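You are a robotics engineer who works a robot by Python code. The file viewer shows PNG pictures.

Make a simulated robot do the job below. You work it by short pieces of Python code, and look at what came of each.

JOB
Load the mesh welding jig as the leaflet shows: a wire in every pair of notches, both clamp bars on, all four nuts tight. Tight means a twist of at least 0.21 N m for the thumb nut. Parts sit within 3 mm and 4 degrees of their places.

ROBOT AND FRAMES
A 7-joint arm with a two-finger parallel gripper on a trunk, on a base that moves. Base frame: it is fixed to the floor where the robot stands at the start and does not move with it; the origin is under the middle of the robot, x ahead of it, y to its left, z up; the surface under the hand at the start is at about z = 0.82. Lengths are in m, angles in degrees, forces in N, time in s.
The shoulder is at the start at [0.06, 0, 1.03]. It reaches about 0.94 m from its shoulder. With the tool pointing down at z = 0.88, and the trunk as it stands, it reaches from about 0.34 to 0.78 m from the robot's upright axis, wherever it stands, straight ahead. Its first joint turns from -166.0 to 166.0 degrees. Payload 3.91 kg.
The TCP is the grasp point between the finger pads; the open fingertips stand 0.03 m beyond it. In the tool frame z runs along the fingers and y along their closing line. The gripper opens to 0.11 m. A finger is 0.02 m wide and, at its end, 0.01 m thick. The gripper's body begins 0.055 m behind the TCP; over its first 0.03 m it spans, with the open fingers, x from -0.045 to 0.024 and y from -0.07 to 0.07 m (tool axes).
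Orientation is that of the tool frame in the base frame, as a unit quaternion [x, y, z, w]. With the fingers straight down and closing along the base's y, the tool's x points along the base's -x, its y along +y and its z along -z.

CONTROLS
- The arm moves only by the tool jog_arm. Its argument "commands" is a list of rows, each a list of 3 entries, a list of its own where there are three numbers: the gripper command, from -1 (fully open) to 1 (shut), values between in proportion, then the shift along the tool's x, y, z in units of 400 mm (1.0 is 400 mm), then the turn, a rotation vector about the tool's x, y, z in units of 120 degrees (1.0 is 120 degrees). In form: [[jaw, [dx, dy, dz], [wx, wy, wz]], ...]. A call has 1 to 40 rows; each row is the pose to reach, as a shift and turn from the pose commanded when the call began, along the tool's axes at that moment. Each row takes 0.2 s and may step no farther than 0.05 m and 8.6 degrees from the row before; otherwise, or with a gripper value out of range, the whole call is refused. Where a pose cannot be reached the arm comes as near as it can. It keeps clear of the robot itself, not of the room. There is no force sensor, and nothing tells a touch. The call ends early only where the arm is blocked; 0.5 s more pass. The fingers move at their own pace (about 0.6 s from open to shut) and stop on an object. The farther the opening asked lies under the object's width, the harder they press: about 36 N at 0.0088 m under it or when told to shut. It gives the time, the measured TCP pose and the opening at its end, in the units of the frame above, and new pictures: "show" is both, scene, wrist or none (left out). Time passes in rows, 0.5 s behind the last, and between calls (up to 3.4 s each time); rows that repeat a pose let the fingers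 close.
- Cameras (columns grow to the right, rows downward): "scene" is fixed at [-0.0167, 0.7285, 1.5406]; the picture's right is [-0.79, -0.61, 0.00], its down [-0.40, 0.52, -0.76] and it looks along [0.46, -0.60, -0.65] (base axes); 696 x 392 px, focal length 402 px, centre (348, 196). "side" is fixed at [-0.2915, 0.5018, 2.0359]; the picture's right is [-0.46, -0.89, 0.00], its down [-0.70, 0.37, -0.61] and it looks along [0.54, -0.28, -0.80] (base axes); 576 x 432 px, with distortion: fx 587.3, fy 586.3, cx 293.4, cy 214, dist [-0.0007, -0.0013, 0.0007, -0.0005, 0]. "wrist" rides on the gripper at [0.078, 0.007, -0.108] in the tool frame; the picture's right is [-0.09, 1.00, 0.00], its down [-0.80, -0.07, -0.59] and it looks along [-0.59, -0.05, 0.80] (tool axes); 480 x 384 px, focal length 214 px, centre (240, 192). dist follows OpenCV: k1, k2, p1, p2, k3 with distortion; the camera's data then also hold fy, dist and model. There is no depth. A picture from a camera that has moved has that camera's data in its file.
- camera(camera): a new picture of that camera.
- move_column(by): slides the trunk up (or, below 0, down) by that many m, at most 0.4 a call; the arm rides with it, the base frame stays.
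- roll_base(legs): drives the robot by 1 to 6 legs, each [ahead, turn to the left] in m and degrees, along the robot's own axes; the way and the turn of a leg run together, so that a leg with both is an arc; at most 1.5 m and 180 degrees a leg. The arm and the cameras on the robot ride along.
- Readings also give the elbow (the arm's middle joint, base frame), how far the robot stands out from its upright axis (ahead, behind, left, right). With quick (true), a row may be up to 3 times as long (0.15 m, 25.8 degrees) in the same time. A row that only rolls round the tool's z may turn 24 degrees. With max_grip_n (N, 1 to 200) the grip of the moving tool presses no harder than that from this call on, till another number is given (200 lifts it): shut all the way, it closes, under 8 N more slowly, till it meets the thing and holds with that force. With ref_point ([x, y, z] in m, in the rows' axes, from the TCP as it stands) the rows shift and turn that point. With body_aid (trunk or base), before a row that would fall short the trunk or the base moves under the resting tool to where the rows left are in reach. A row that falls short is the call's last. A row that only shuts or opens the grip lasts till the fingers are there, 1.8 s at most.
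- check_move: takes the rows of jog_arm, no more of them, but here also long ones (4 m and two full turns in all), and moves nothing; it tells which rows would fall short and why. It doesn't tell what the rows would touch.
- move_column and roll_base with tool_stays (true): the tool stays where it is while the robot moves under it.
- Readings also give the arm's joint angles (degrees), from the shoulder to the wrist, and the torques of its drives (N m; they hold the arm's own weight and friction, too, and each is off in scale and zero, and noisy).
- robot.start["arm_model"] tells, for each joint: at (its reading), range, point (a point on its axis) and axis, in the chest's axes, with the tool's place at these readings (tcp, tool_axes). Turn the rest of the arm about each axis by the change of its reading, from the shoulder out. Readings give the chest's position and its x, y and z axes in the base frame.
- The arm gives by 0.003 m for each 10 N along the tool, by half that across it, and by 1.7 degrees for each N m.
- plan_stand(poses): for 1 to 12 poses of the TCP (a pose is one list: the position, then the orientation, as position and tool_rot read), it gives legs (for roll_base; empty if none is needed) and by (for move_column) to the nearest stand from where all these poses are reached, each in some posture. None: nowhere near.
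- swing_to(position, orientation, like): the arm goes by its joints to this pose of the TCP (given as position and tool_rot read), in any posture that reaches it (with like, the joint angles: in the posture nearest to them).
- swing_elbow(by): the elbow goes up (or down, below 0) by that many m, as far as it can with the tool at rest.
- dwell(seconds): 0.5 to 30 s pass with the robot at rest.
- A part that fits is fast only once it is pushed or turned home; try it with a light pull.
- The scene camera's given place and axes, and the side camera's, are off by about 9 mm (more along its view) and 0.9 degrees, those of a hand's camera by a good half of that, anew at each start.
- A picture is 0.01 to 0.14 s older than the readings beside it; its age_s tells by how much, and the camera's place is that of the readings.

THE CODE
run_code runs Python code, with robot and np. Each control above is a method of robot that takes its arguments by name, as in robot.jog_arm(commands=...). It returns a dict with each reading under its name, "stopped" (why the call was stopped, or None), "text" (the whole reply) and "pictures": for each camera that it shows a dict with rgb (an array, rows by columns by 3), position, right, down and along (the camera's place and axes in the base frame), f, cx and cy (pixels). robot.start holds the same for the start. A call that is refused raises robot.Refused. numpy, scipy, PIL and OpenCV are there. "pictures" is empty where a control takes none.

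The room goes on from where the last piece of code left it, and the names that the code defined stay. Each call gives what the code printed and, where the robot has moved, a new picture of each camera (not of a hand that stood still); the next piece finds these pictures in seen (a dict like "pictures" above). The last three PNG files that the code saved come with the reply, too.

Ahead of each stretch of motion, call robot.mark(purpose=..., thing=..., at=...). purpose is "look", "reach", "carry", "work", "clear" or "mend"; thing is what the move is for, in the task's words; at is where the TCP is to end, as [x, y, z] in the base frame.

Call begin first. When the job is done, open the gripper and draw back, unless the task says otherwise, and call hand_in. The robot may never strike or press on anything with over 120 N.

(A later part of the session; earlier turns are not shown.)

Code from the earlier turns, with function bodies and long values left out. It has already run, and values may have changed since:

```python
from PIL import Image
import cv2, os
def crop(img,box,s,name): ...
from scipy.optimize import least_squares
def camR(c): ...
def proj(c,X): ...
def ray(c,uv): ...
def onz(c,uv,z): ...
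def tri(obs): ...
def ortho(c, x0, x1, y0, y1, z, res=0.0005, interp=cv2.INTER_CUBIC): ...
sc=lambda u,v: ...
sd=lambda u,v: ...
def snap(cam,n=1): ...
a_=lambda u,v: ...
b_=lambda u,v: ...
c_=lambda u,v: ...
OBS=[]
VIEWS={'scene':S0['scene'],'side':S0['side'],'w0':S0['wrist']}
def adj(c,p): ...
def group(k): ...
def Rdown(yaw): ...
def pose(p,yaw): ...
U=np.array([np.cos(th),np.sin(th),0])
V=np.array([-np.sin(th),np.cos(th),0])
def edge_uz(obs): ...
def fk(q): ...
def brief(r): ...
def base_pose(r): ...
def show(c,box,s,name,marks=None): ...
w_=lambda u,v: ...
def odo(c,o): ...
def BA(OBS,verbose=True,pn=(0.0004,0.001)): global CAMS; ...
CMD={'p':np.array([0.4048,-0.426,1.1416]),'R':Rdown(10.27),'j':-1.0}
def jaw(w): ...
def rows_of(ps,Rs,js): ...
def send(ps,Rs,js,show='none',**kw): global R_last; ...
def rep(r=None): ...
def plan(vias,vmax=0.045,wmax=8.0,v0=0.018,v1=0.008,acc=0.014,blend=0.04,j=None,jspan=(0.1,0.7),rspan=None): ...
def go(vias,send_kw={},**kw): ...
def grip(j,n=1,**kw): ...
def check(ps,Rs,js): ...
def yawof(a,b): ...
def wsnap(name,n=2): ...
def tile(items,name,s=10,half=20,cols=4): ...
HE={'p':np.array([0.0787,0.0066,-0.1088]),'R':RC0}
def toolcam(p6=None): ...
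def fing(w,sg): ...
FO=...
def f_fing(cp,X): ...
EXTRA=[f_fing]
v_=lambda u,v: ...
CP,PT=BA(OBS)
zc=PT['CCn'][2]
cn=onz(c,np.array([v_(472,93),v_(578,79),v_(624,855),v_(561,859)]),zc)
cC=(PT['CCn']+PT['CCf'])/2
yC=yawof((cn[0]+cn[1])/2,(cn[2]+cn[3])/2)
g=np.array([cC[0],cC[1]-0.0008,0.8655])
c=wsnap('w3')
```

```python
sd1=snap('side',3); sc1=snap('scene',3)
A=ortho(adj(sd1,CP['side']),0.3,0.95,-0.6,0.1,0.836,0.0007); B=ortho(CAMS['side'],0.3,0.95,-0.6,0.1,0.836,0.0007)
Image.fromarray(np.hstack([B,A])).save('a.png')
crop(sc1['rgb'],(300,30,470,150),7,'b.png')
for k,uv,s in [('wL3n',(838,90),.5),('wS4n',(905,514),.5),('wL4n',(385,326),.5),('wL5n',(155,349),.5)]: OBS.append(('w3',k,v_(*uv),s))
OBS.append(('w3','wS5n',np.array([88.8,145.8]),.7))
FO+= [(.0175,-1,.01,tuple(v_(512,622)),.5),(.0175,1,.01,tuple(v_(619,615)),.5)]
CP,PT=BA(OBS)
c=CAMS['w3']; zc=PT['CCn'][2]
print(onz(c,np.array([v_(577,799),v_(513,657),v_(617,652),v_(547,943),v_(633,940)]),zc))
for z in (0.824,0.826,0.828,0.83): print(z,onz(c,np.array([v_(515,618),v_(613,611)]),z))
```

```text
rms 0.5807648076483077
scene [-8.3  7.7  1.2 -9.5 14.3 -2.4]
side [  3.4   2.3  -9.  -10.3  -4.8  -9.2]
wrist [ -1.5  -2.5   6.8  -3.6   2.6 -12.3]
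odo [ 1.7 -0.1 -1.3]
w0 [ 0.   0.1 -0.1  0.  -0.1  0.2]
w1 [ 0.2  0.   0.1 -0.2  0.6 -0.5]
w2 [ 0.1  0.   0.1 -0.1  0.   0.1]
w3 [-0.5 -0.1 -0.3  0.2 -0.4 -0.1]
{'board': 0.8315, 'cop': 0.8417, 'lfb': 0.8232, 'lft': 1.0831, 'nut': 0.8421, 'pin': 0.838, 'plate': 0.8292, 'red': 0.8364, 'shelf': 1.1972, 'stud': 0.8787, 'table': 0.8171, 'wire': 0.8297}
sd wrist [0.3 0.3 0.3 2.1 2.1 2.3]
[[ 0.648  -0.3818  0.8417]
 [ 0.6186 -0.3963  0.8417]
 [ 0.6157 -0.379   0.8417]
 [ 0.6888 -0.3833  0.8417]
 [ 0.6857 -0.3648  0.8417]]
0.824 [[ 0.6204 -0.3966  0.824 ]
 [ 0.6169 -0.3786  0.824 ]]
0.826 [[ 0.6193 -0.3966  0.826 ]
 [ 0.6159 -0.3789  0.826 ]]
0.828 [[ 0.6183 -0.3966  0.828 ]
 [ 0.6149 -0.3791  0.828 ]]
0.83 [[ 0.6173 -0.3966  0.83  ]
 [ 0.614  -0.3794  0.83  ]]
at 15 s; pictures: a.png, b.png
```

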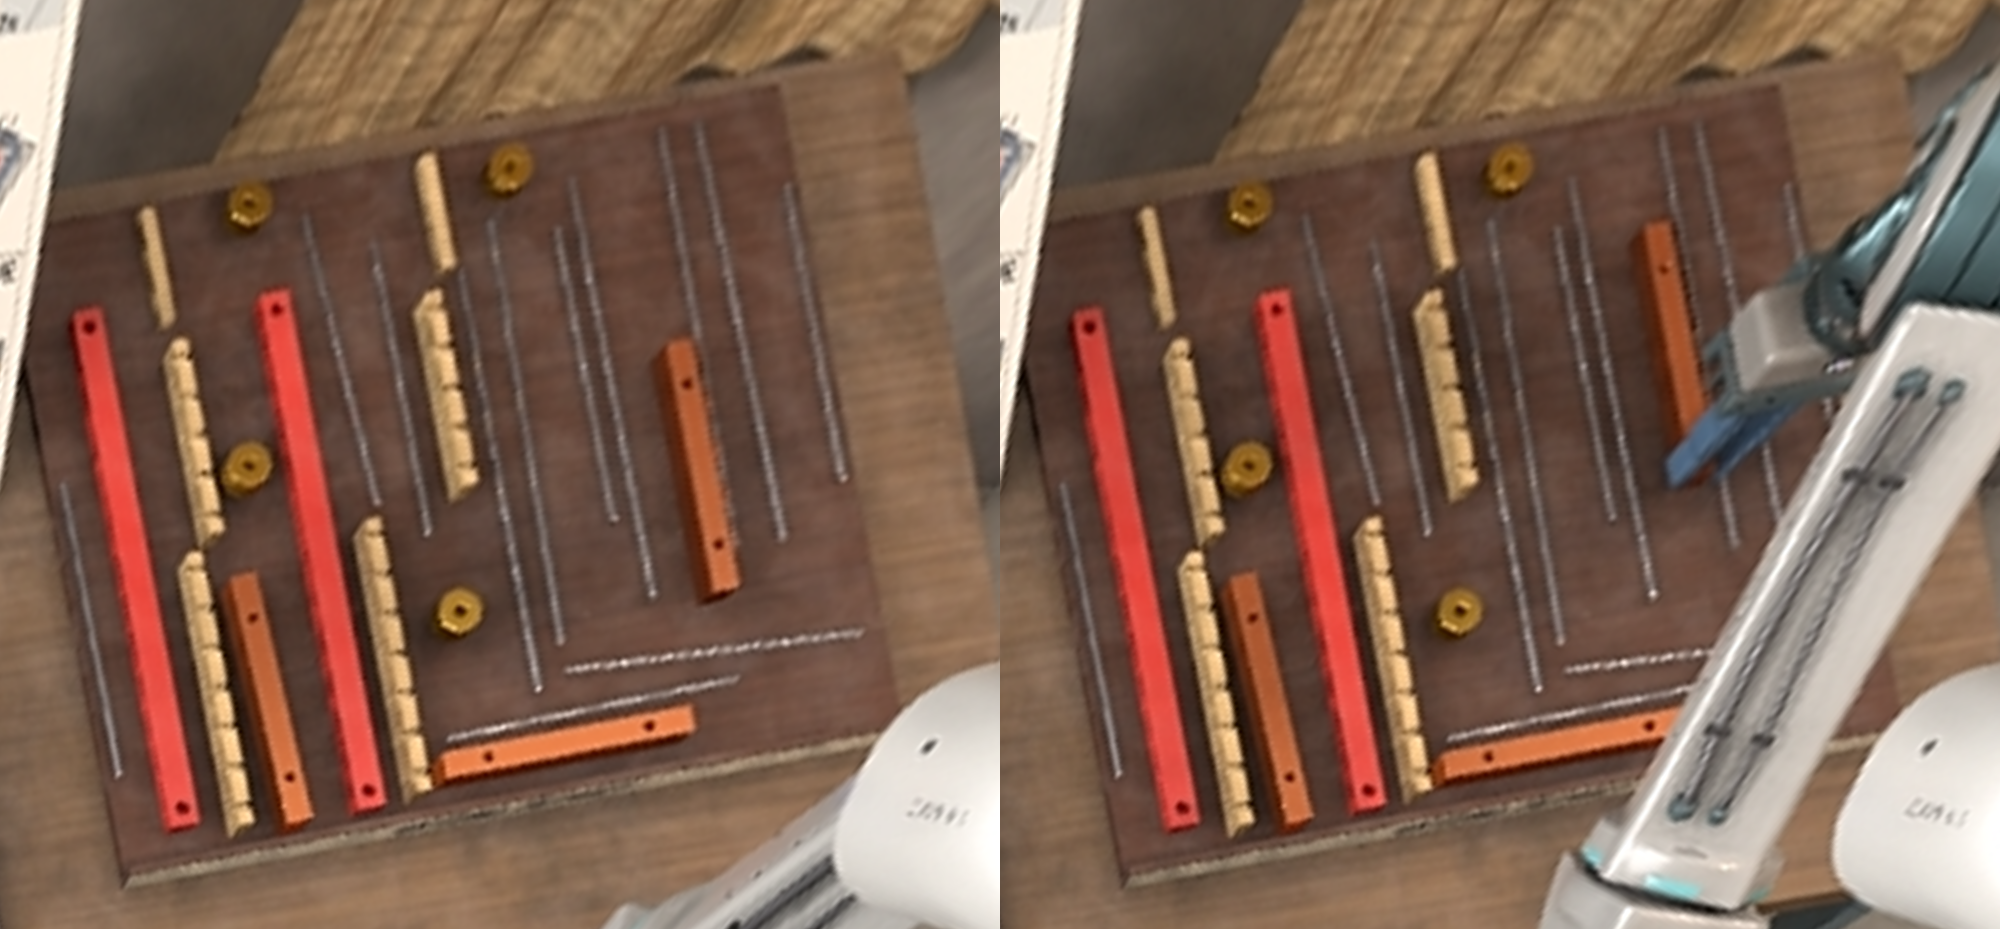

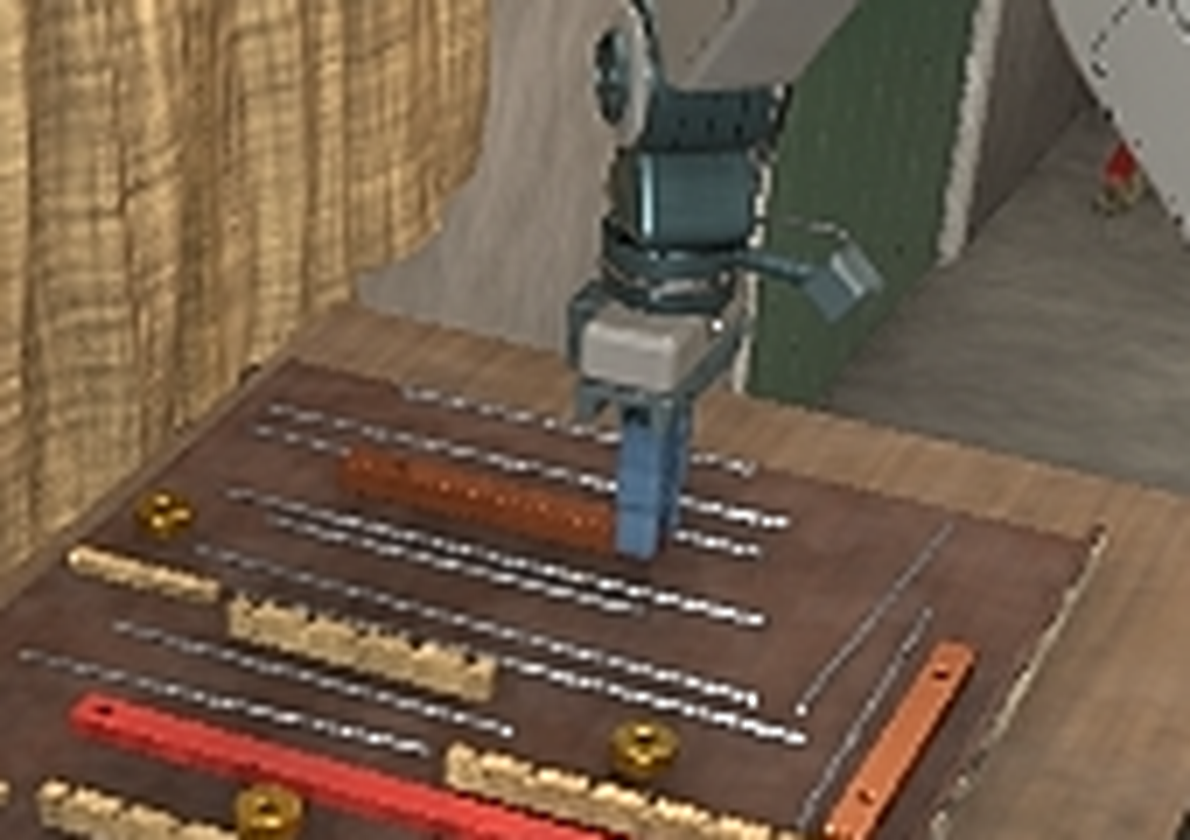

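```python
d=np.array([np.cos(np.radians(10.9)),np.sin(np.radians(10.9)),0])
cC=np.array([0.648,-0.3818,0.8417])+0.0573*d
g=np.array([cC[0]-0.001,cC[1]-0.001,0.863])
robot.mark(purpose='mend',thing='copper bar 1, grip at its middle',at=g.tolist())
ps,Rs,js=plan([(g,Rdown(10.9))],j=jaw(0.032),jspan=(0,1))
ps=[CMD['p']]+ps; Rs=[CMD['R']]+Rs; js=[jaw(0.032)]+js
rep(send(ps,Rs,js))
c=wsnap('w4')
print(onz(c,np.array([[240,100.]]),0.8417))
show(c,(100,0,400,250),4,'a.png',{'n':cC-0.0573*d,'f':cC+0.0573*d})
```

```text
t 17.2 cmd [ 0.7033 -0.372   0.863 ] err mm [0.6 1.6 1.9] deg [ 0.11  0.01 -0.12] w 0.0317 q [16.7, 53.7, -23.7, 73.1, 22.6, 57.7, -44.3] tau [0.98, -23.89, -3.13, -5.99, 0.02, -0.13, -0.15] chest z 1.0311
w4 cam in cmd tool [  77.7    8.  -108.7] [0.06 0.06 0.05]
[[ 0.6571 -0.3773  0.8417]]
at 17 s; pictures: scene, wrist, side, a.png
```

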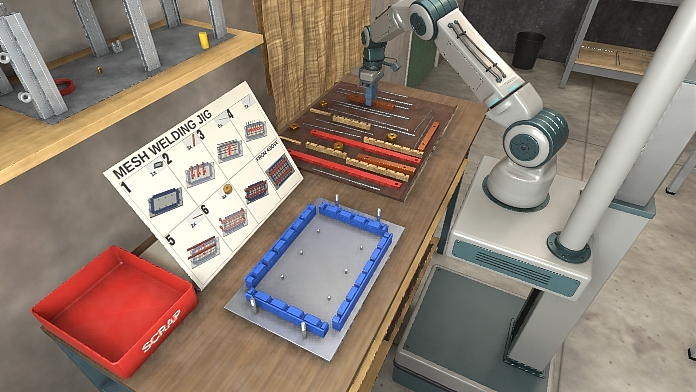

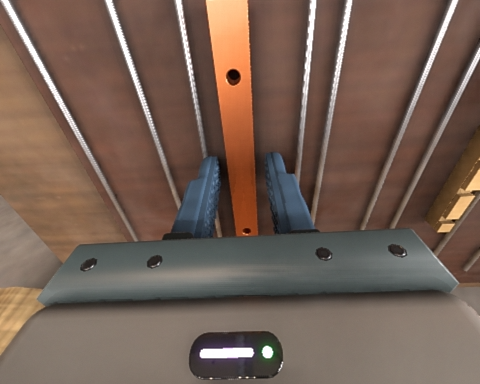

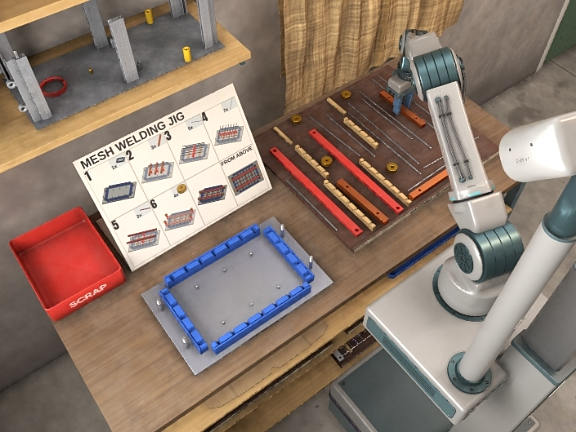

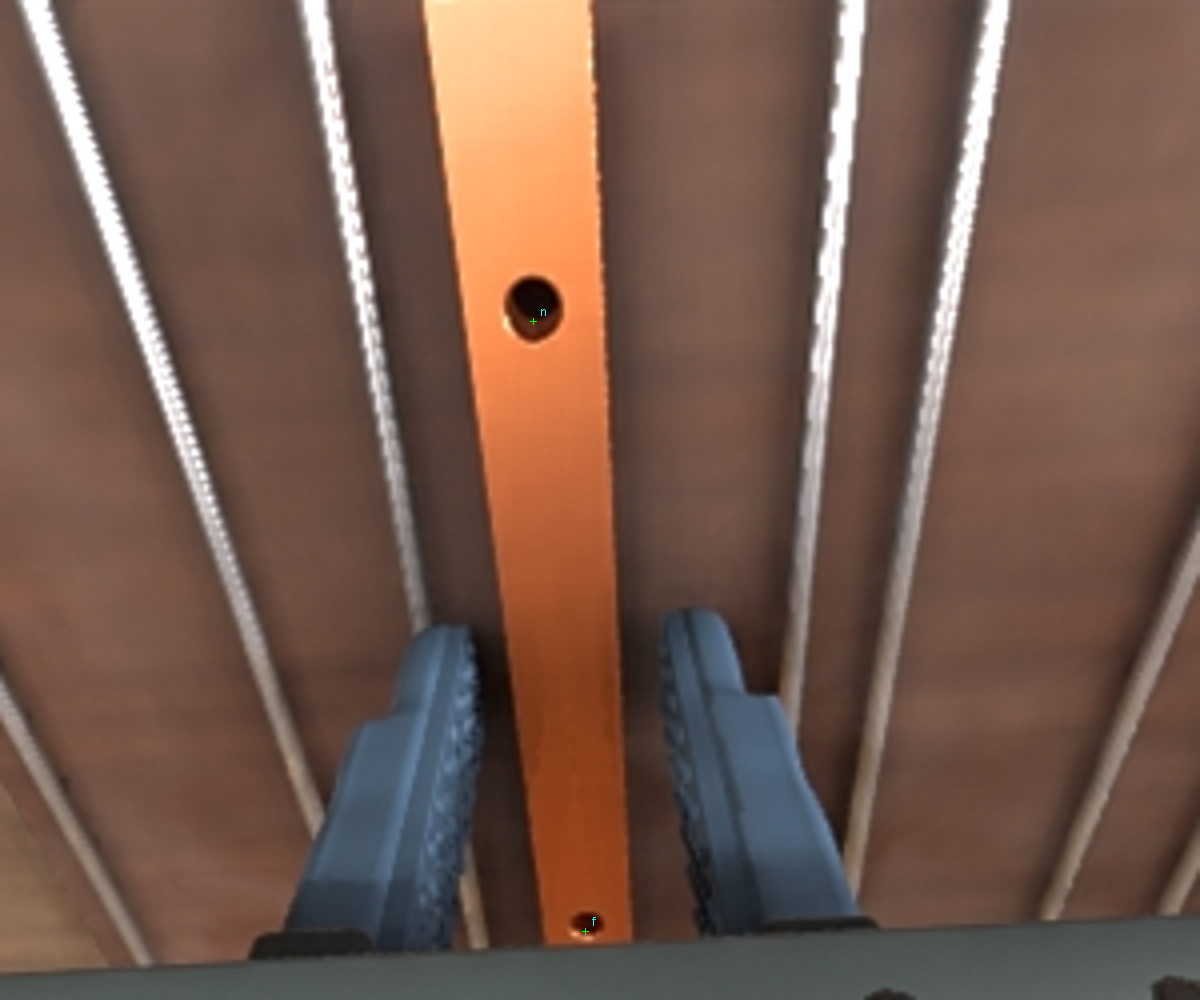

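```python
c=wsnap('w4b')
print(np.abs(c['rgb'].astype(float)-VIEWS['w4']['rgb']).mean())
grip(1.0)
c=wsnap('w5')
show(c,(100,0,400,250),4,'a.png',{'n':cC-0.0573*d,'f':cC+0.0573*d})
```

```text
w4b cam in cmd tool [  77.7    8.  -108.7] [0.06 0.06 0.05]
1.4622251157407407
t 17.7 cmd [ 0.7033 -0.372   0.863 ] err mm [0.7 1.5 1.9] deg [ 0.11  0.01 -0.12] w 0.0178 q [16.7, 53.7, -23.7, 73.1, 22.6, 57.7, -44.4] tau [0.72, -23.84, -2.81, -6.06, 0.01, 0.02, -0.11] chest z 1.0311
w5 cam in cmd tool [  77.7    7.9 -108.6] [0.08 0.04 0.05]
at 18 s; pictures: scene, wrist, side, a.png
```

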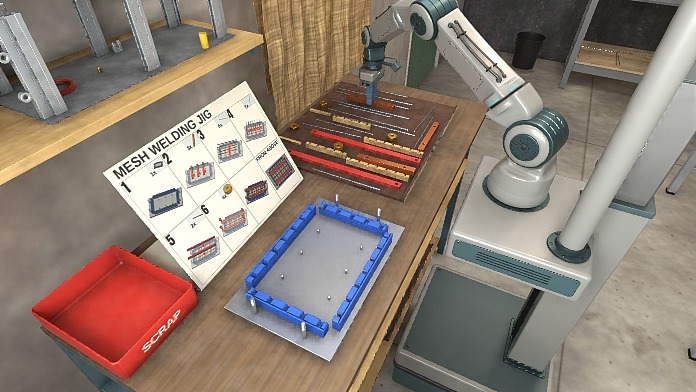

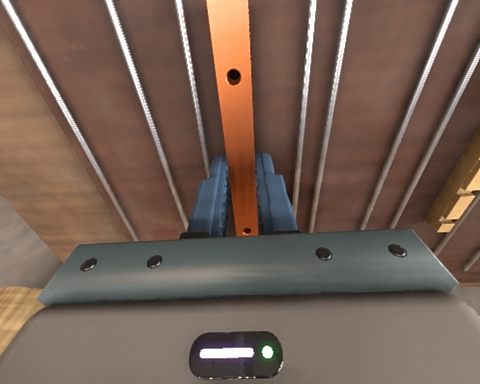

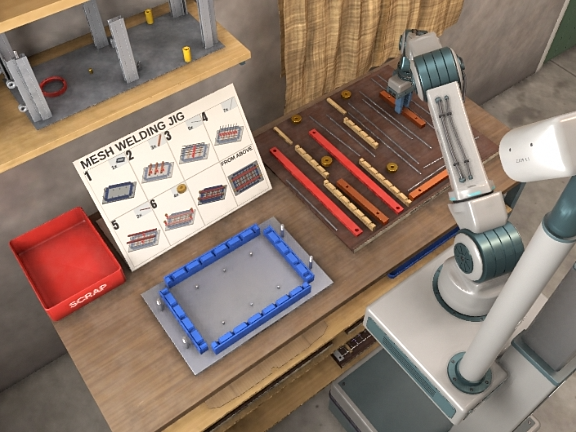

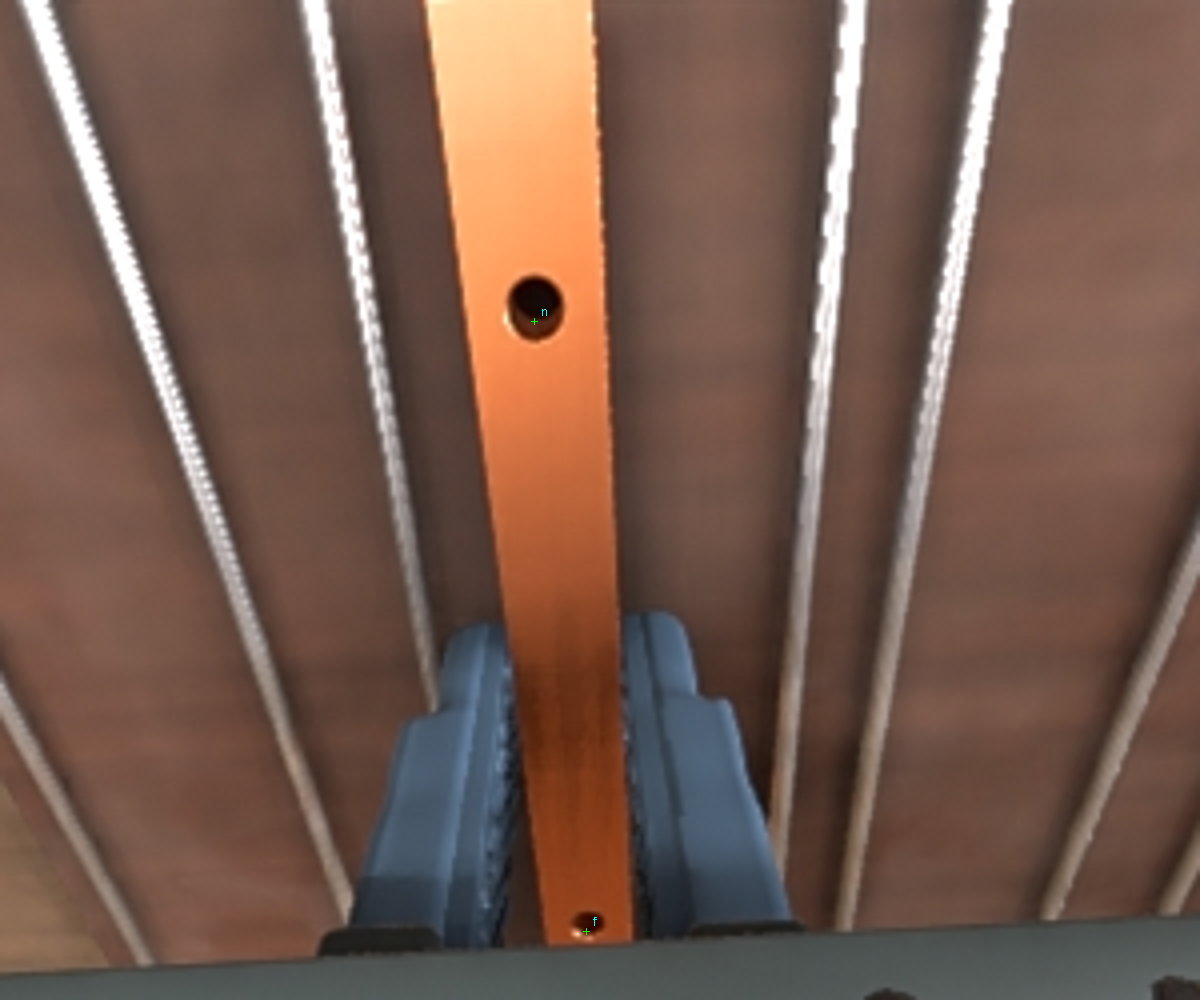

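```python
def uv_(p): p=np.asarray(p); return np.array([p@U,p@V,p[2]])
def T(u,v,z): return u*U+v*V+np.array([0,0,z])
tgt=(PT['p3']+PT['p6'])/2
robot.mark(purpose='carry',thing='copper bar 1',at=[tgt[0],tgt[1],0.866])
mid=(PT['p1']+PT['p4']+PT['p2']+PT['p5'])/4
go([(CMD['p']+[0,0,0.10],None,0.05),(np.array([mid[0]+0.02,mid[1],0.98]),Rdown(9.7))])
c=wsnap('w6',3)
show(c,(0,0,480,260),3.5,'a.png',PT)
```

```text
t 22.2 cmd [0.3963 0.2677 0.98  ] err mm [ 0.7  1.1 -0.4] deg [-0.21 -0.25 -0.06] w 0.0178 q [-60.0, 27.8, -18.8, 97.9, 10.1, 56.0, 38.2] tau [1.13, -18.99, -1.77, -7.65, 0.02, -0.14, -0.17] chest z 1.0318
w6 cam in cmd tool [  77.7    8.9 -108.4] [0.27 0.01 0.13]
at 22 s; pictures: scene, wrist, side, a.png
```

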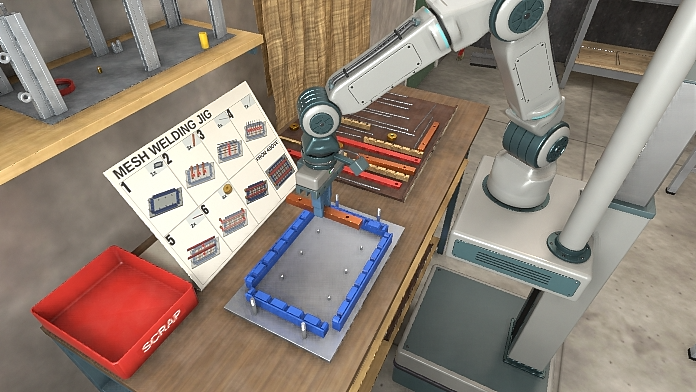

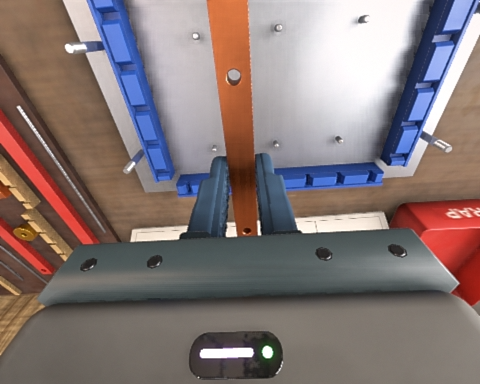

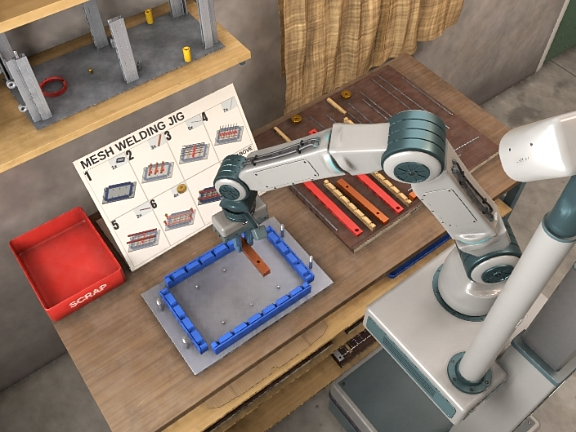

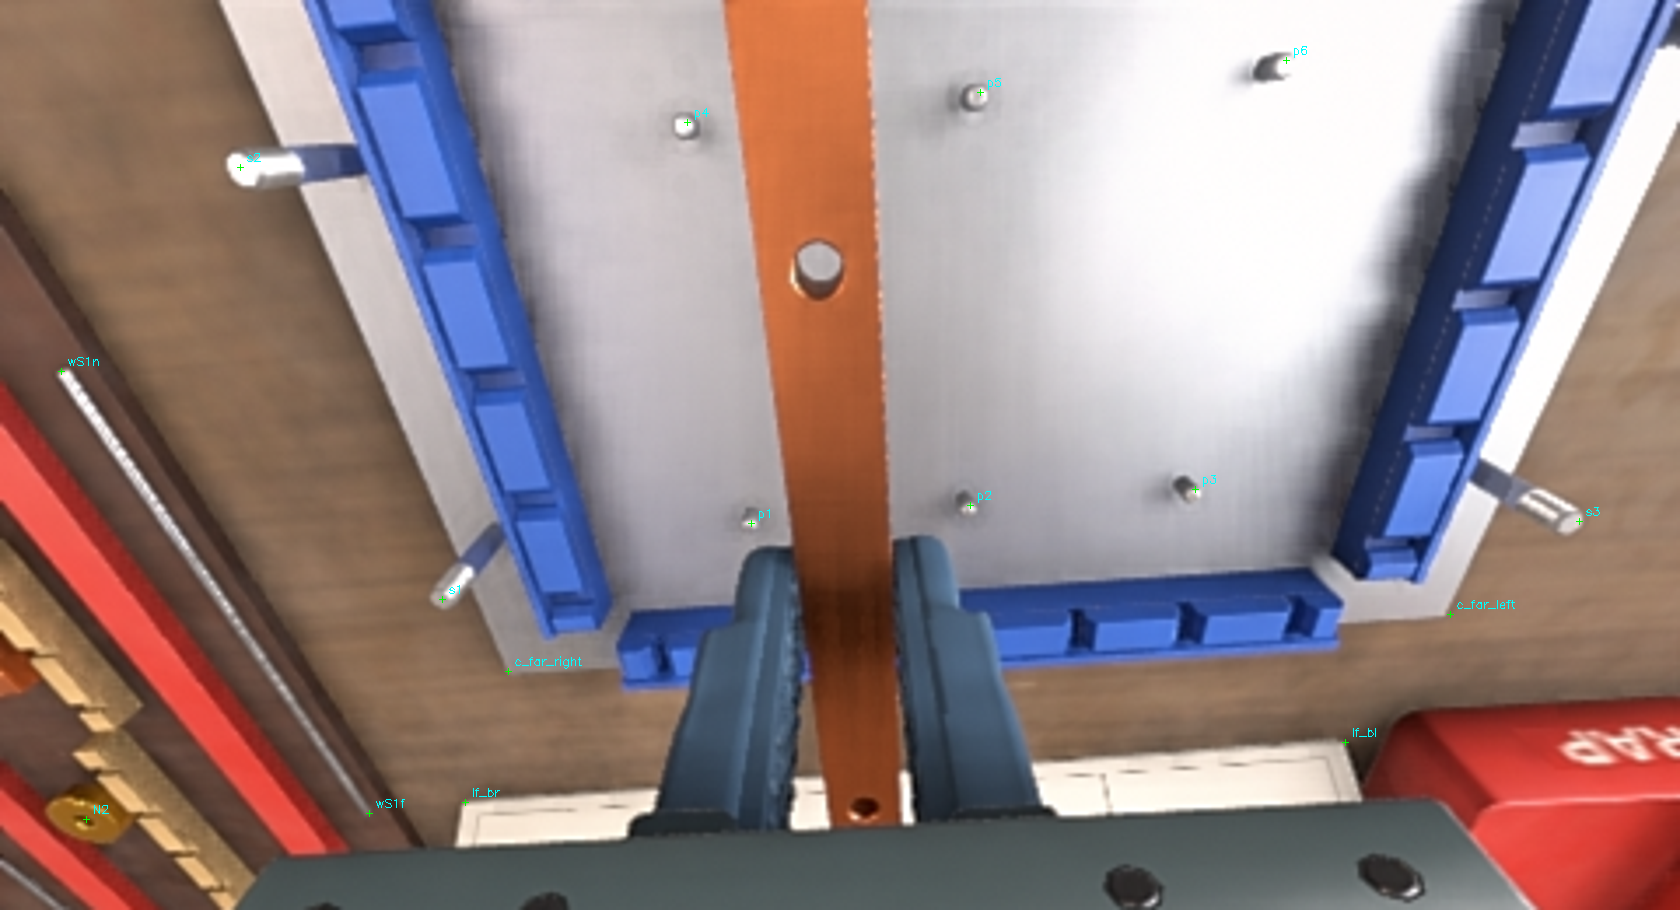

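```python
c=adj(VIEWS['w6'],CP['wrist'])
tile([(c,proj(c,PT[k]),None) for k in ('p4','p5','p6','p1','p2','p3')],'a.png',s=20,half=10,cols=3)
show(c,(60,0,220,205),7,'b.png'); show(c,(320,0,480,200),7,'c.png')
```

```text
at 22 s; pictures: a.png, b.png, c.png
```

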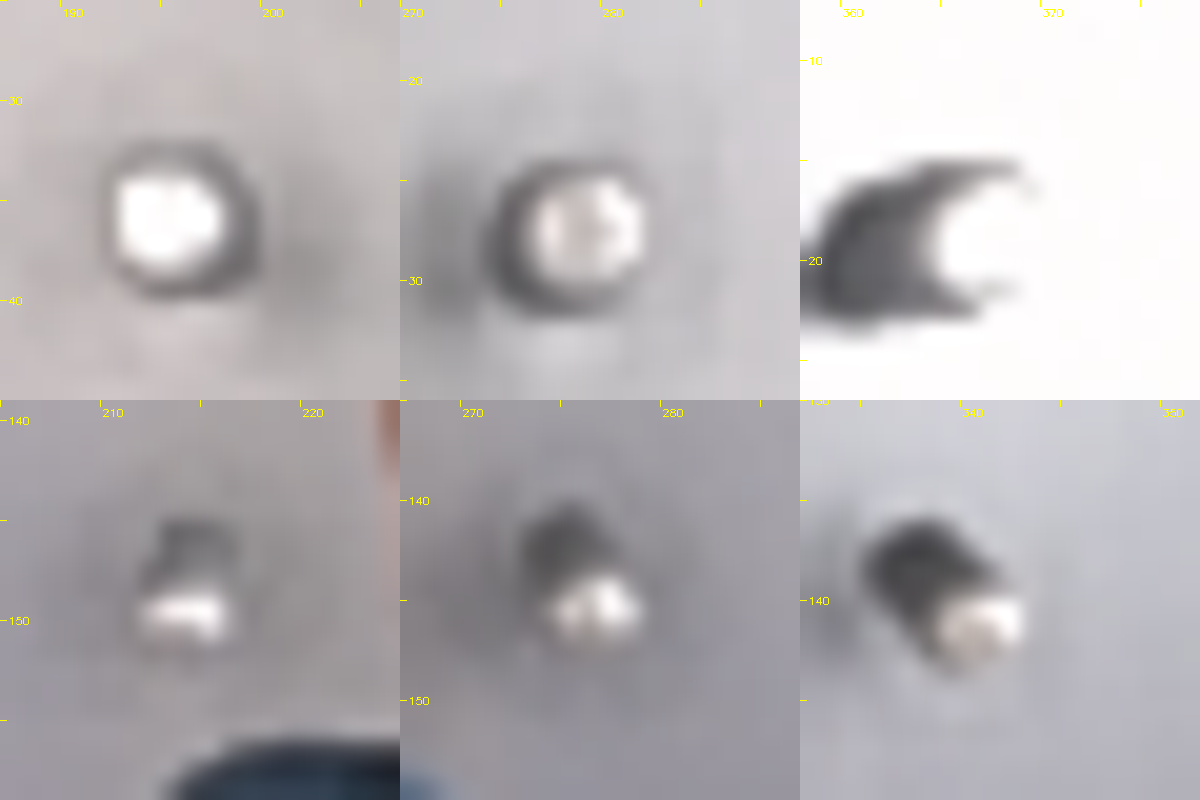

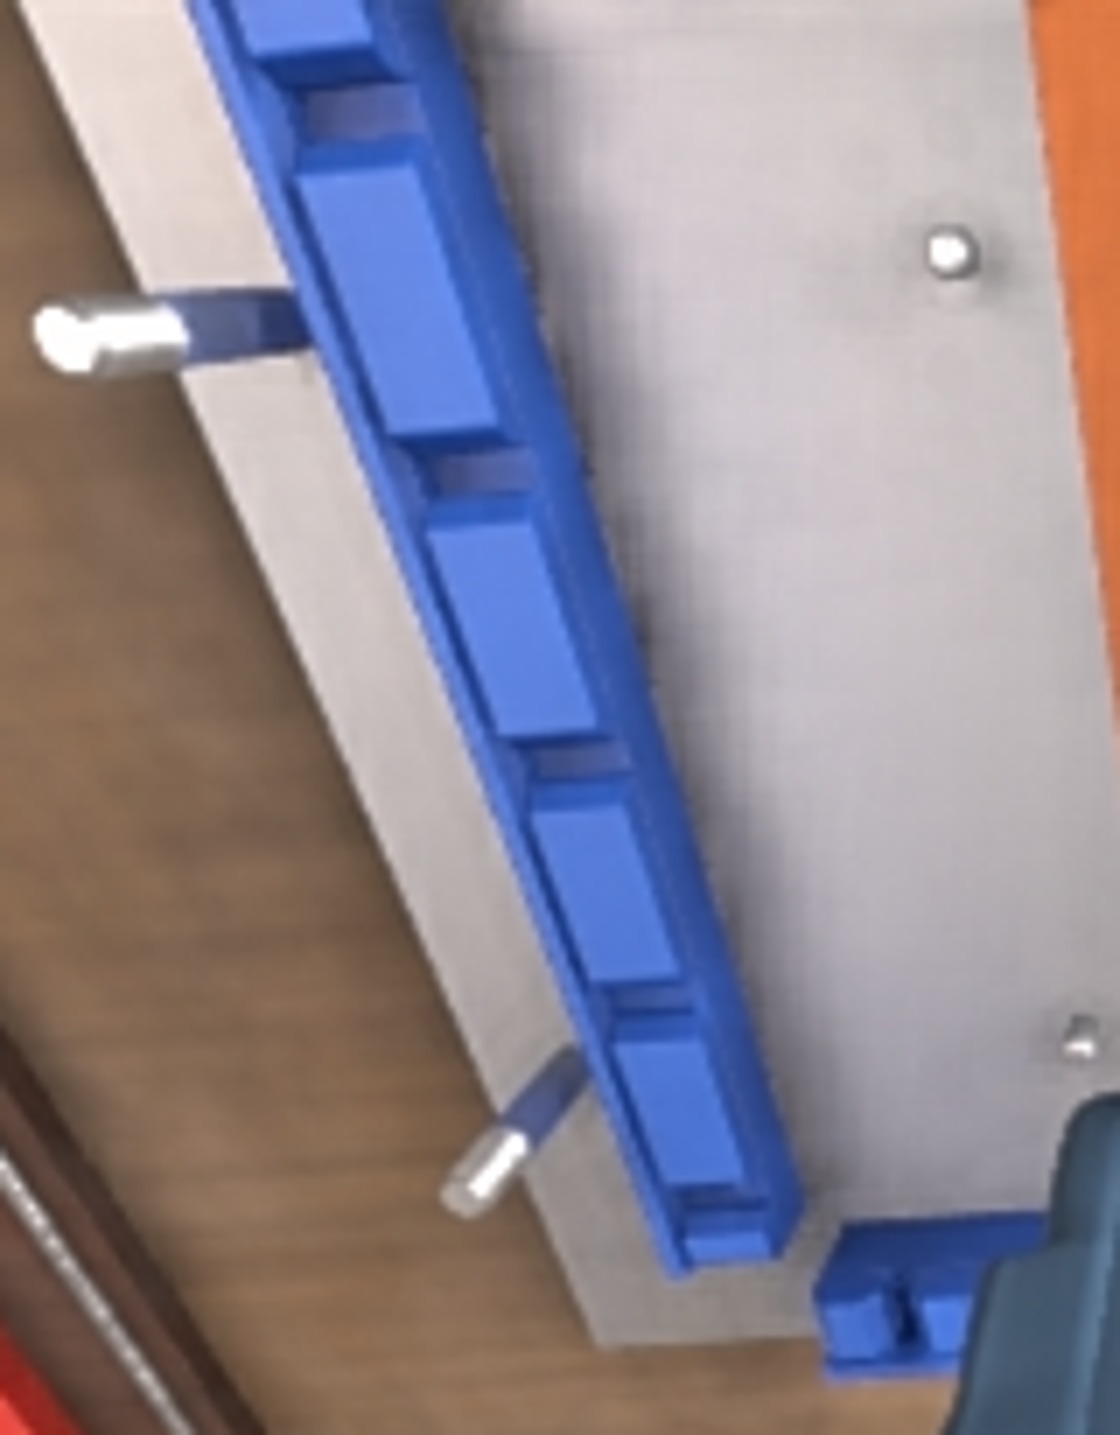

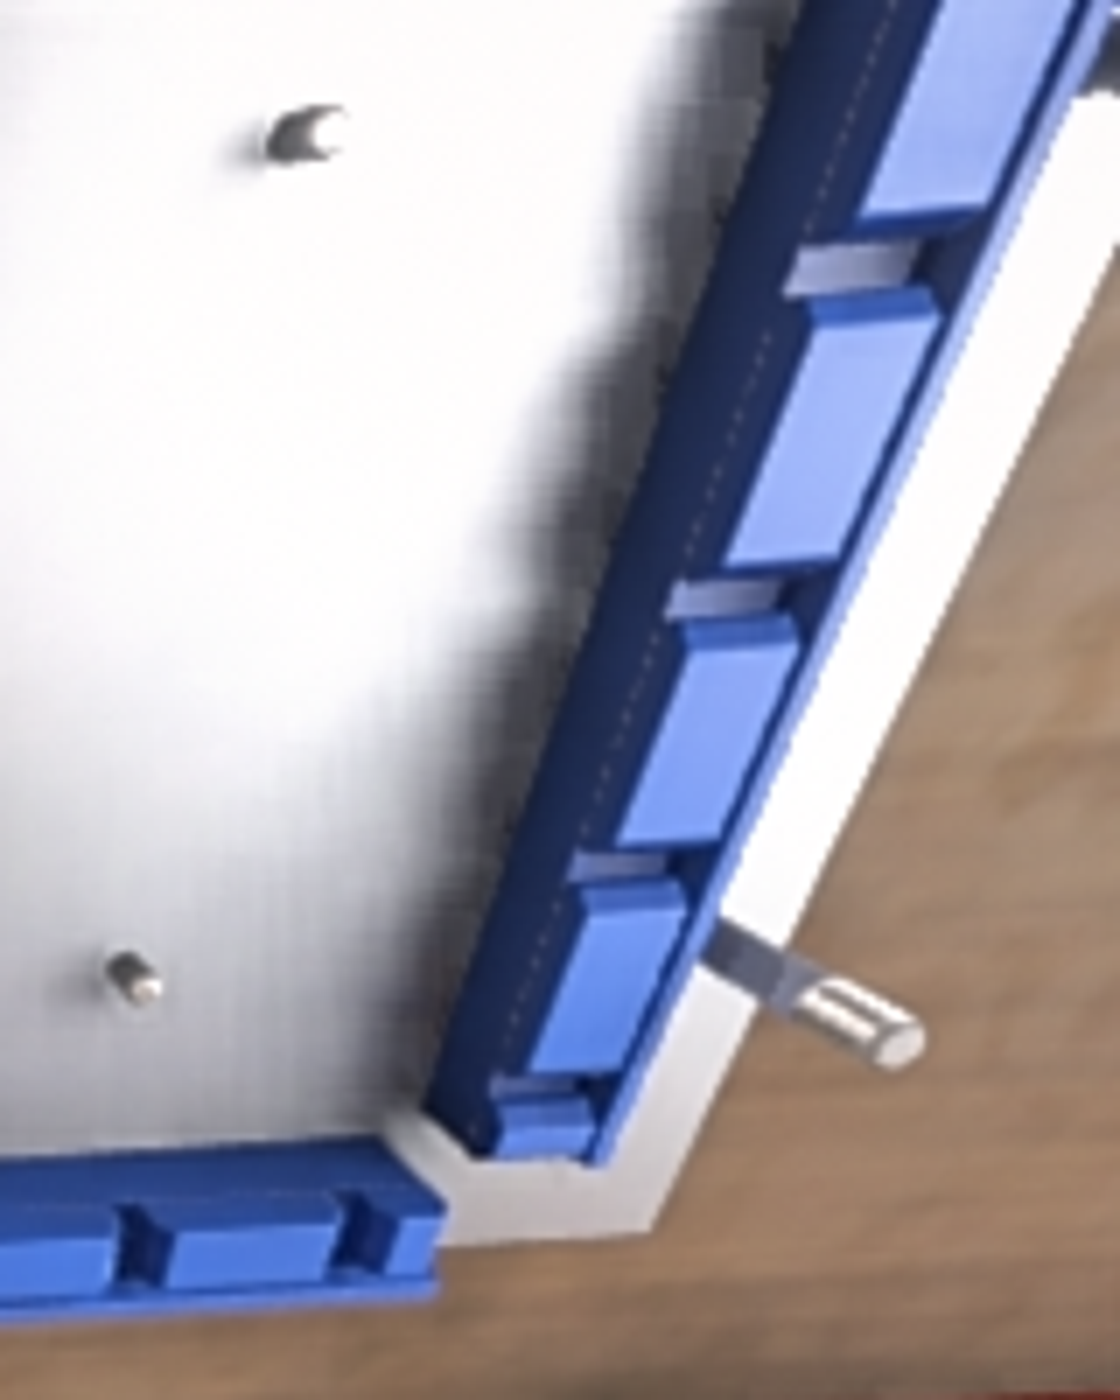

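```python
JN=['x','y','yaw','pa','pb','zp','sa','sb','zs','pitch','g','bi','bo','z1','ai','ao','z2','ca','cb','zc']
JP=dict(x=0.369,y=0.303,yaw=np.radians(9.7),pa=0.057,pb=0.076,zp=0.839,sa=0.057,sb=0.170,zs=0.879,pitch=0.038,g=0.0045,bi=0.137,bo=0.149,z1=0.852,ai=0.092,ao=0.104,z2=0.855,ca=0.121,cb=0.19,zc=0.829)
def J2W(J,L):
    L=np.asarray(L,float); c,s=np.cos(J['yaw']),np.sin(J['yaw'])
    return np.stack([J['x']+c*L[...,0]-s*L[...,1],J['y']+s*L[...,0]+c*L[...,1],L[...,2]],-1)
def W2J(J,W):
    W=np.asarray(W,float); c,s=np.cos(J['yaw']),np.sin(J['yaw']); x=W[...,0]-J['x']; y=W[...,1]-J['y']
    return np.stack([c*x+s*y,-s*x+c*y,W[...,2]],-1)
def jpt(J,k):
    t=k[0]
    if t=='p': return [k[1]*J['pa'],k[2]*J['pb'],J['zp']]
    if t=='s': return [k[1]*J['sa'],k[2]*J['sb'],J['zs']]
    if t=='c': return [k[1]*J['ca'],k[2]*J['cb'],J['zc']]
    if t=='S': return [k[2]*J['pitch']+k[3]*J['g'],k[1]*J['b'+k[4]],J['z1']]   # side, notch, edge, i/o
    if t=='L': return [k[1]*J['a'+k[4]],k[2]*J['pitch']+k[3]*J['g'],J['z2']]
JO=[]
mp={'p1':('p',1,-1),'p2':('p',1,0),'p3':('p',1,1),'p4':('p',-1,-1),'p5':('p',-1,0),'p6':('p',-1,1),'s1':('s',1,-1),'s2':('s',-1,-1),'s3':('s',1,1),'s4':('s',-1,1),
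'c_far_right':('c',1,-1),'c_far_left':('c',1,1),'c_near_right':('c',-1,-1),'c_near_left':('c',-1,1)}
for o in OBS:
    if o[1] in mp: JO.append((o[0],mp[o[1]],o[2],0.6 if o[1][0]!='c' else 0.4))
OBS=[o for o in OBS if o[1] not in mp]
B_=lambda u,v:np.array([60+u/7,v/7]); C_=lambda u,v:np.array([320+u/7,v/7])
for n,e,o,i in [(-2,-1,(256,57),(374,46)),(-2,1,(298,175),(412,166)),(-1,-1,(386,437),(499,429)),(-1,1,(429,527),(529,519)),(0,-1,(501,738),(598,731)),(0,1,(531,813),(620,806)),(1,-1,(591,983),(678,978)),(1,1,(617,1044),(696,1039)),(2,-1,(668,1186),(742,1181)),(2,1,(686,1238),(763,1234))]:
    JO+=[('w6',('S',-1,n,e,'o'),B_(*o),.4),('w6',('S',-1,n,e,'i'),B_(*i),.4)]
for n,e,i,o in [(-1,-1,(859,220),(985,205)),(-1,1,(818,327),(939,316)),(0,-1,(724,567),(836,557)),(0,1,(690,650),(796,641)),(1,-1,(617,846),(719,839)),(1,1,(591,918),(685,911)),(2,-1,(530,1073),(620,1069)),(2,1,(508,1130),(590,1126))]:
    JO+=[('w6',('S',1,n,e,'o'),C_(*o),.4),('w6',('S',1,n,e,'i'),C_(*i),.4)]
JO+=[('w6',('L',1,2,1,'i'),C_(175,1232),.5),('w6',('L',1,3,-1,'i'),C_(335,1221),.5),('w6',('L',1,2,1,'o'),C_(166,1288),.5),('w6',('L',1,3,-1,'o'),C_(328,1277),.5),('w6',('L',1,2,-1,'i'),C_(113,1236),.5)]
JO+=[('w6',('c',1,-1),B_(600,1347),.4),('w6',('c',1,1),C_(652,1232),.4),('w6',('s',1,1),C_(899,1045),.4),('w6',('s',1,-1),B_(464,1197),.5),('w6',('s',-1,-1),B_(64,338),.5)]
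for k,uv in {'p4':(195.3,35.8),'p5':(279.3,27.3),'p6':(367.2,18.8),'p1':(214.2,150.3),'p2':(276.8,145.9),'p3':(341.0,141.8)}.items(): JO.append(('w6',mp[k],np.array(uv),.4))
x_=lambda u,v:np.array([u/3.5,v/3.5])
OBS+=[('w6','wS1n',x_(63,371),.6),('w6','wS1f',x_(372,815),.7),('w6','N2',x_(86,822),.6),('w6','lf_br',x_(463,800),.6),('w6','lf_bl',x_(1341,741),.6)]
EO=[] # edge observations: (view, kA, kB, ts, uv, normals, sigma)
def BA(verbose=True,pn=(0.0007,0.0017)):
    global CP,PT,JP,CAMS
    names=sorted({o[1] for o in OBS}); gs=sorted({group(k) for k in names})
    wv=sorted({o[0] for o in OBS+JO+EO if o[0][0]=='w'})
    X0={}
    for k in names:
        ob=[(adj(VIEWS[o[0]],CP['wrist'] if o[0][0]=='w' else CP[o[0]]),o[2]) for o in OBS if o[1]==k]
        X0[k]=PT[k] if k in PT else (tri(ob)[0] if len(ob)>1 else onz(ob[0][0],ob[0][1],0.83))
    z0=[np.median([X0[k][2] for k in names if group(k)==g]) for g in gs]
    n0=21+6*len(wv); n1=n0+len(JN); n2=n1+len(gs)
    x0=np.concatenate([CP['scene'],CP['side'],CP['wrist'],CP['odo']]+[CP.get(v,np.zeros(6)) for v in wv]+[[JP[k] for k in JN],z0]+[X0[k][:2] for k in names])
    gi=np.array([gs.index(group(k)) for k in names])
    def bv(L,f):
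        d={}
        for o in L: d.setdefault(o[0],[]).append(o)
        return {v:([f(o[1]) for o in l],np.array([o[2] for o in l]),np.array([o[3] for o in l])) for v,l in d.items()}
    byv=bv(OBS,names.index); byj=bv(JO,lambda k:k)
    # model points are linear in the sizes: precompute
    def lin(keys):
        z={k:0.0 for k in JN}; M=np.zeros((len(keys),3,len(JN)))
        for j,n in enumerate(JN):
            if j<3: continue
            d=dict(z); d[n]=1.0; M[:,:,j]=[jpt(d,k) for k in keys]
        return M
    Mj={v:lin(b[0]) for v,b in byj.items()}
    bye={}
    for v in {e[0] for e in EO}:
        l=[e for e in EO if e[0]==v]
        MA,MB=lin([e[1] for e in l]),lin([e[2] for e in l])
        ii=np.concatenate([[i]*len(e[3]) for i,e in enumerate(l)]).astype(int)
        bye[v]=(MA,MB,ii,np.concatenate([e[3] for e in l]),np.concatenate([[e[4]]*len(e[3]) for e in l]))
    def unpack(x):
        X=np.c_[x[n2:].reshape(-1,2),x[n1:n2][gi]]
        cp={'scene':x[:6],'side':x[6:12],'wrist':x[12:18],'odo':x[18:21]}
        for i,v in enumerate(wv): cp[v]=x[21+6*i:27+6*i]
        return cp,X,dict(zip(JN,x[n0:n1]))
    def cam(v,cp):
        if v[0]!='w': return adj(VIEWS[v],cp[v])
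        c=adj(VIEWS[v],cp['wrist']+cp[v])
        return odo(c,cp['odo']) if v=='w0' else c
    allv=wv+['scene','side']; J0=np.array([JP[k] for k in JN])
    def res(x):
        cp,X,J=unpack(x); r=[]; cs={v:cam(v,cp) for v in allv}; jx=x[n0:n1]
        for v,(i,uv,s) in byv.items(): r.append(((proj(cs[v],X[i])-uv)/s[:,None]).ravel())
        for v,(i,uv,s) in byj.items(): r.append(((proj(cs[v],J2W(J,Mj[v]@jx))-uv)/s[:,None]).ravel())
        for v,(MA,MB,ii,uv,s) in bye.items():
            a=proj(cs[v],J2W(J,MA@jx))[ii]; b=proj(cs[v],J2W(J,MB@jx))[ii]; d=b-a; d/=np.linalg.norm(d,axis=1,keepdims=True)
            r.append((d[:,0]*(uv-a)[:,1]-d[:,1]*(uv-a)[:,0])/s)
        for v,f in (('scene',1),('side',1),('wrist',0.55)): r.append(cp[v]/(f*np.array([.005,.005,.008,.009,.009,.009])))
        r.append(cp['odo']/0.003)
        for v in wv: r.append(cp[v]/np.repeat(pn,3))
        r.append([(x[n1+gs.index('table')]-0.82)/0.004]); r.append((jx-J0)/0.01)
        for f in EXTRA: r.append(f(cp,dict(zip(names,X))))
        return np.concatenate(r)
    s=least_squares(res,x0,loss='soft_l1',x_scale=0.001,max_nfev=25)
    CP,X,JP=unpack(s.x); PT=dict(zip(names,X)); CAMS={v:cam(v,CP) for v in allv}
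    if verbose:
        print('rms',np.sqrt(np.mean(s.fun**2)))
        for k,v in CP.items(): print(k,(v*1000).round(1))
        print({g:float(z) for g,z in zip(gs,np.round(s.x[n1:n2],4))})
        sd=np.sqrt(np.diag(np.linalg.inv(s.jac.T@s.jac))); print('sd wrist',(sd[12:18]*1000).round(1))
        print(' '.join(f'{k}={JP[k]*1000:.1f}({e*1000:.1f})' for k,e in zip(JN,sd[n0:n1])),'yaw',np.degrees(JP['yaw']))
def jedges():
    E=[]
    for t,N in (('S',2),('L',3)):
        for sg in (-1,1):
            for n in range(-N,N+1):
                for e in (-1,1): E.append(((t,sg,n,e,'i'),(t,sg,n,e,'o')))
                if n<N:
                    for io in 'io': E.append(((t,sg,n,1,io),(t,sg,n+1,-1,io)))
    return E
def jmarks(J=None):
    J=J or JP; m={}
    for i,(a,b) in enumerate(jedges()): m[f'_{i}']=J2W(J,[jpt(J,a),jpt(J,b)])
    t=np.linspace(0,2*np.pi,25)
    for k,v in mp.items():
        p=J2W(J,jpt(J,v))
        if v[0]=='c': m['_'+k]=p
        else: m['_'+k]=p+np.c_[np.cos(t),np.sin(t),0*t]*(0.002 if v[0]=='p' else 0.003)
    return m
import time; t0=time.time(); BA(); print(time.time()-t0)
show(CAMS['w6'],(0,0,480,220),4,'a.png',jmarks()); show(CAMS['scene'],(215,185,415,370),6,'b.png',jmarks()); show(CAMS['side'],(135,205,345,385),6,'c.png',jmarks())
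```

```text
rms 0.5899786080865851
scene [-9.3  8.   3.1 -9.1 15.2 -1.8]
side [ 1.9  2.8 -6.4 -9.7 -3.7 -8.2]
wrist [ -1.5  -2.2   6.9  -1.7   2.2 -11.6]
odo [ 2.  -0.2 -0.9]
w0 [-0.   0.2 -0.1 -0.  -0.2  0.4]
w1 [ 0.4  0.2  0.4 -0.8  0.6 -1. ]
w2 [ 0.1 -0.1  0.1 -0.  -0.1  0.2]
w3 [-0.6 -0.3 -0.4  0.4 -0.7  0. ]
w6 [-0.   0.1 -0.1  0.2  0.5 -0.2]
{'board': 0.8314, 'cop': 0.8416, 'lfb': 0.8224, 'lft': 1.0825, 'nut': 0.842, 'red': 0.8363, 'shelf': 1.1966, 'table': 0.8169, 'wire': 0.8295}
sd wrist [0.3 0.3 0.3 1.9 1.7 1.5]
x=370.4(0.8) y=304.7(0.8) yaw=170.5(1.7) pa=57.3(0.3) pb=76.6(0.4) zp=838.7(1.1) sa=57.0(0.3) sb=171.1(0.6) zs=877.4(1.0) pitch=38.1(0.2) g=5.4(0.1) bi=136.4(0.6) bo=150.7(0.7) z1=853.0(1.2) ai=93.8(0.7) ao=105.3(0.9) z2=859.4(1.4) ca=121.3(0.4) cb=190.0(0.5) zc=829.1(1.0) yaw 9.770147154992847
7.422255277633667
at 22 s; pictures: a.png, b.png, c.png
```

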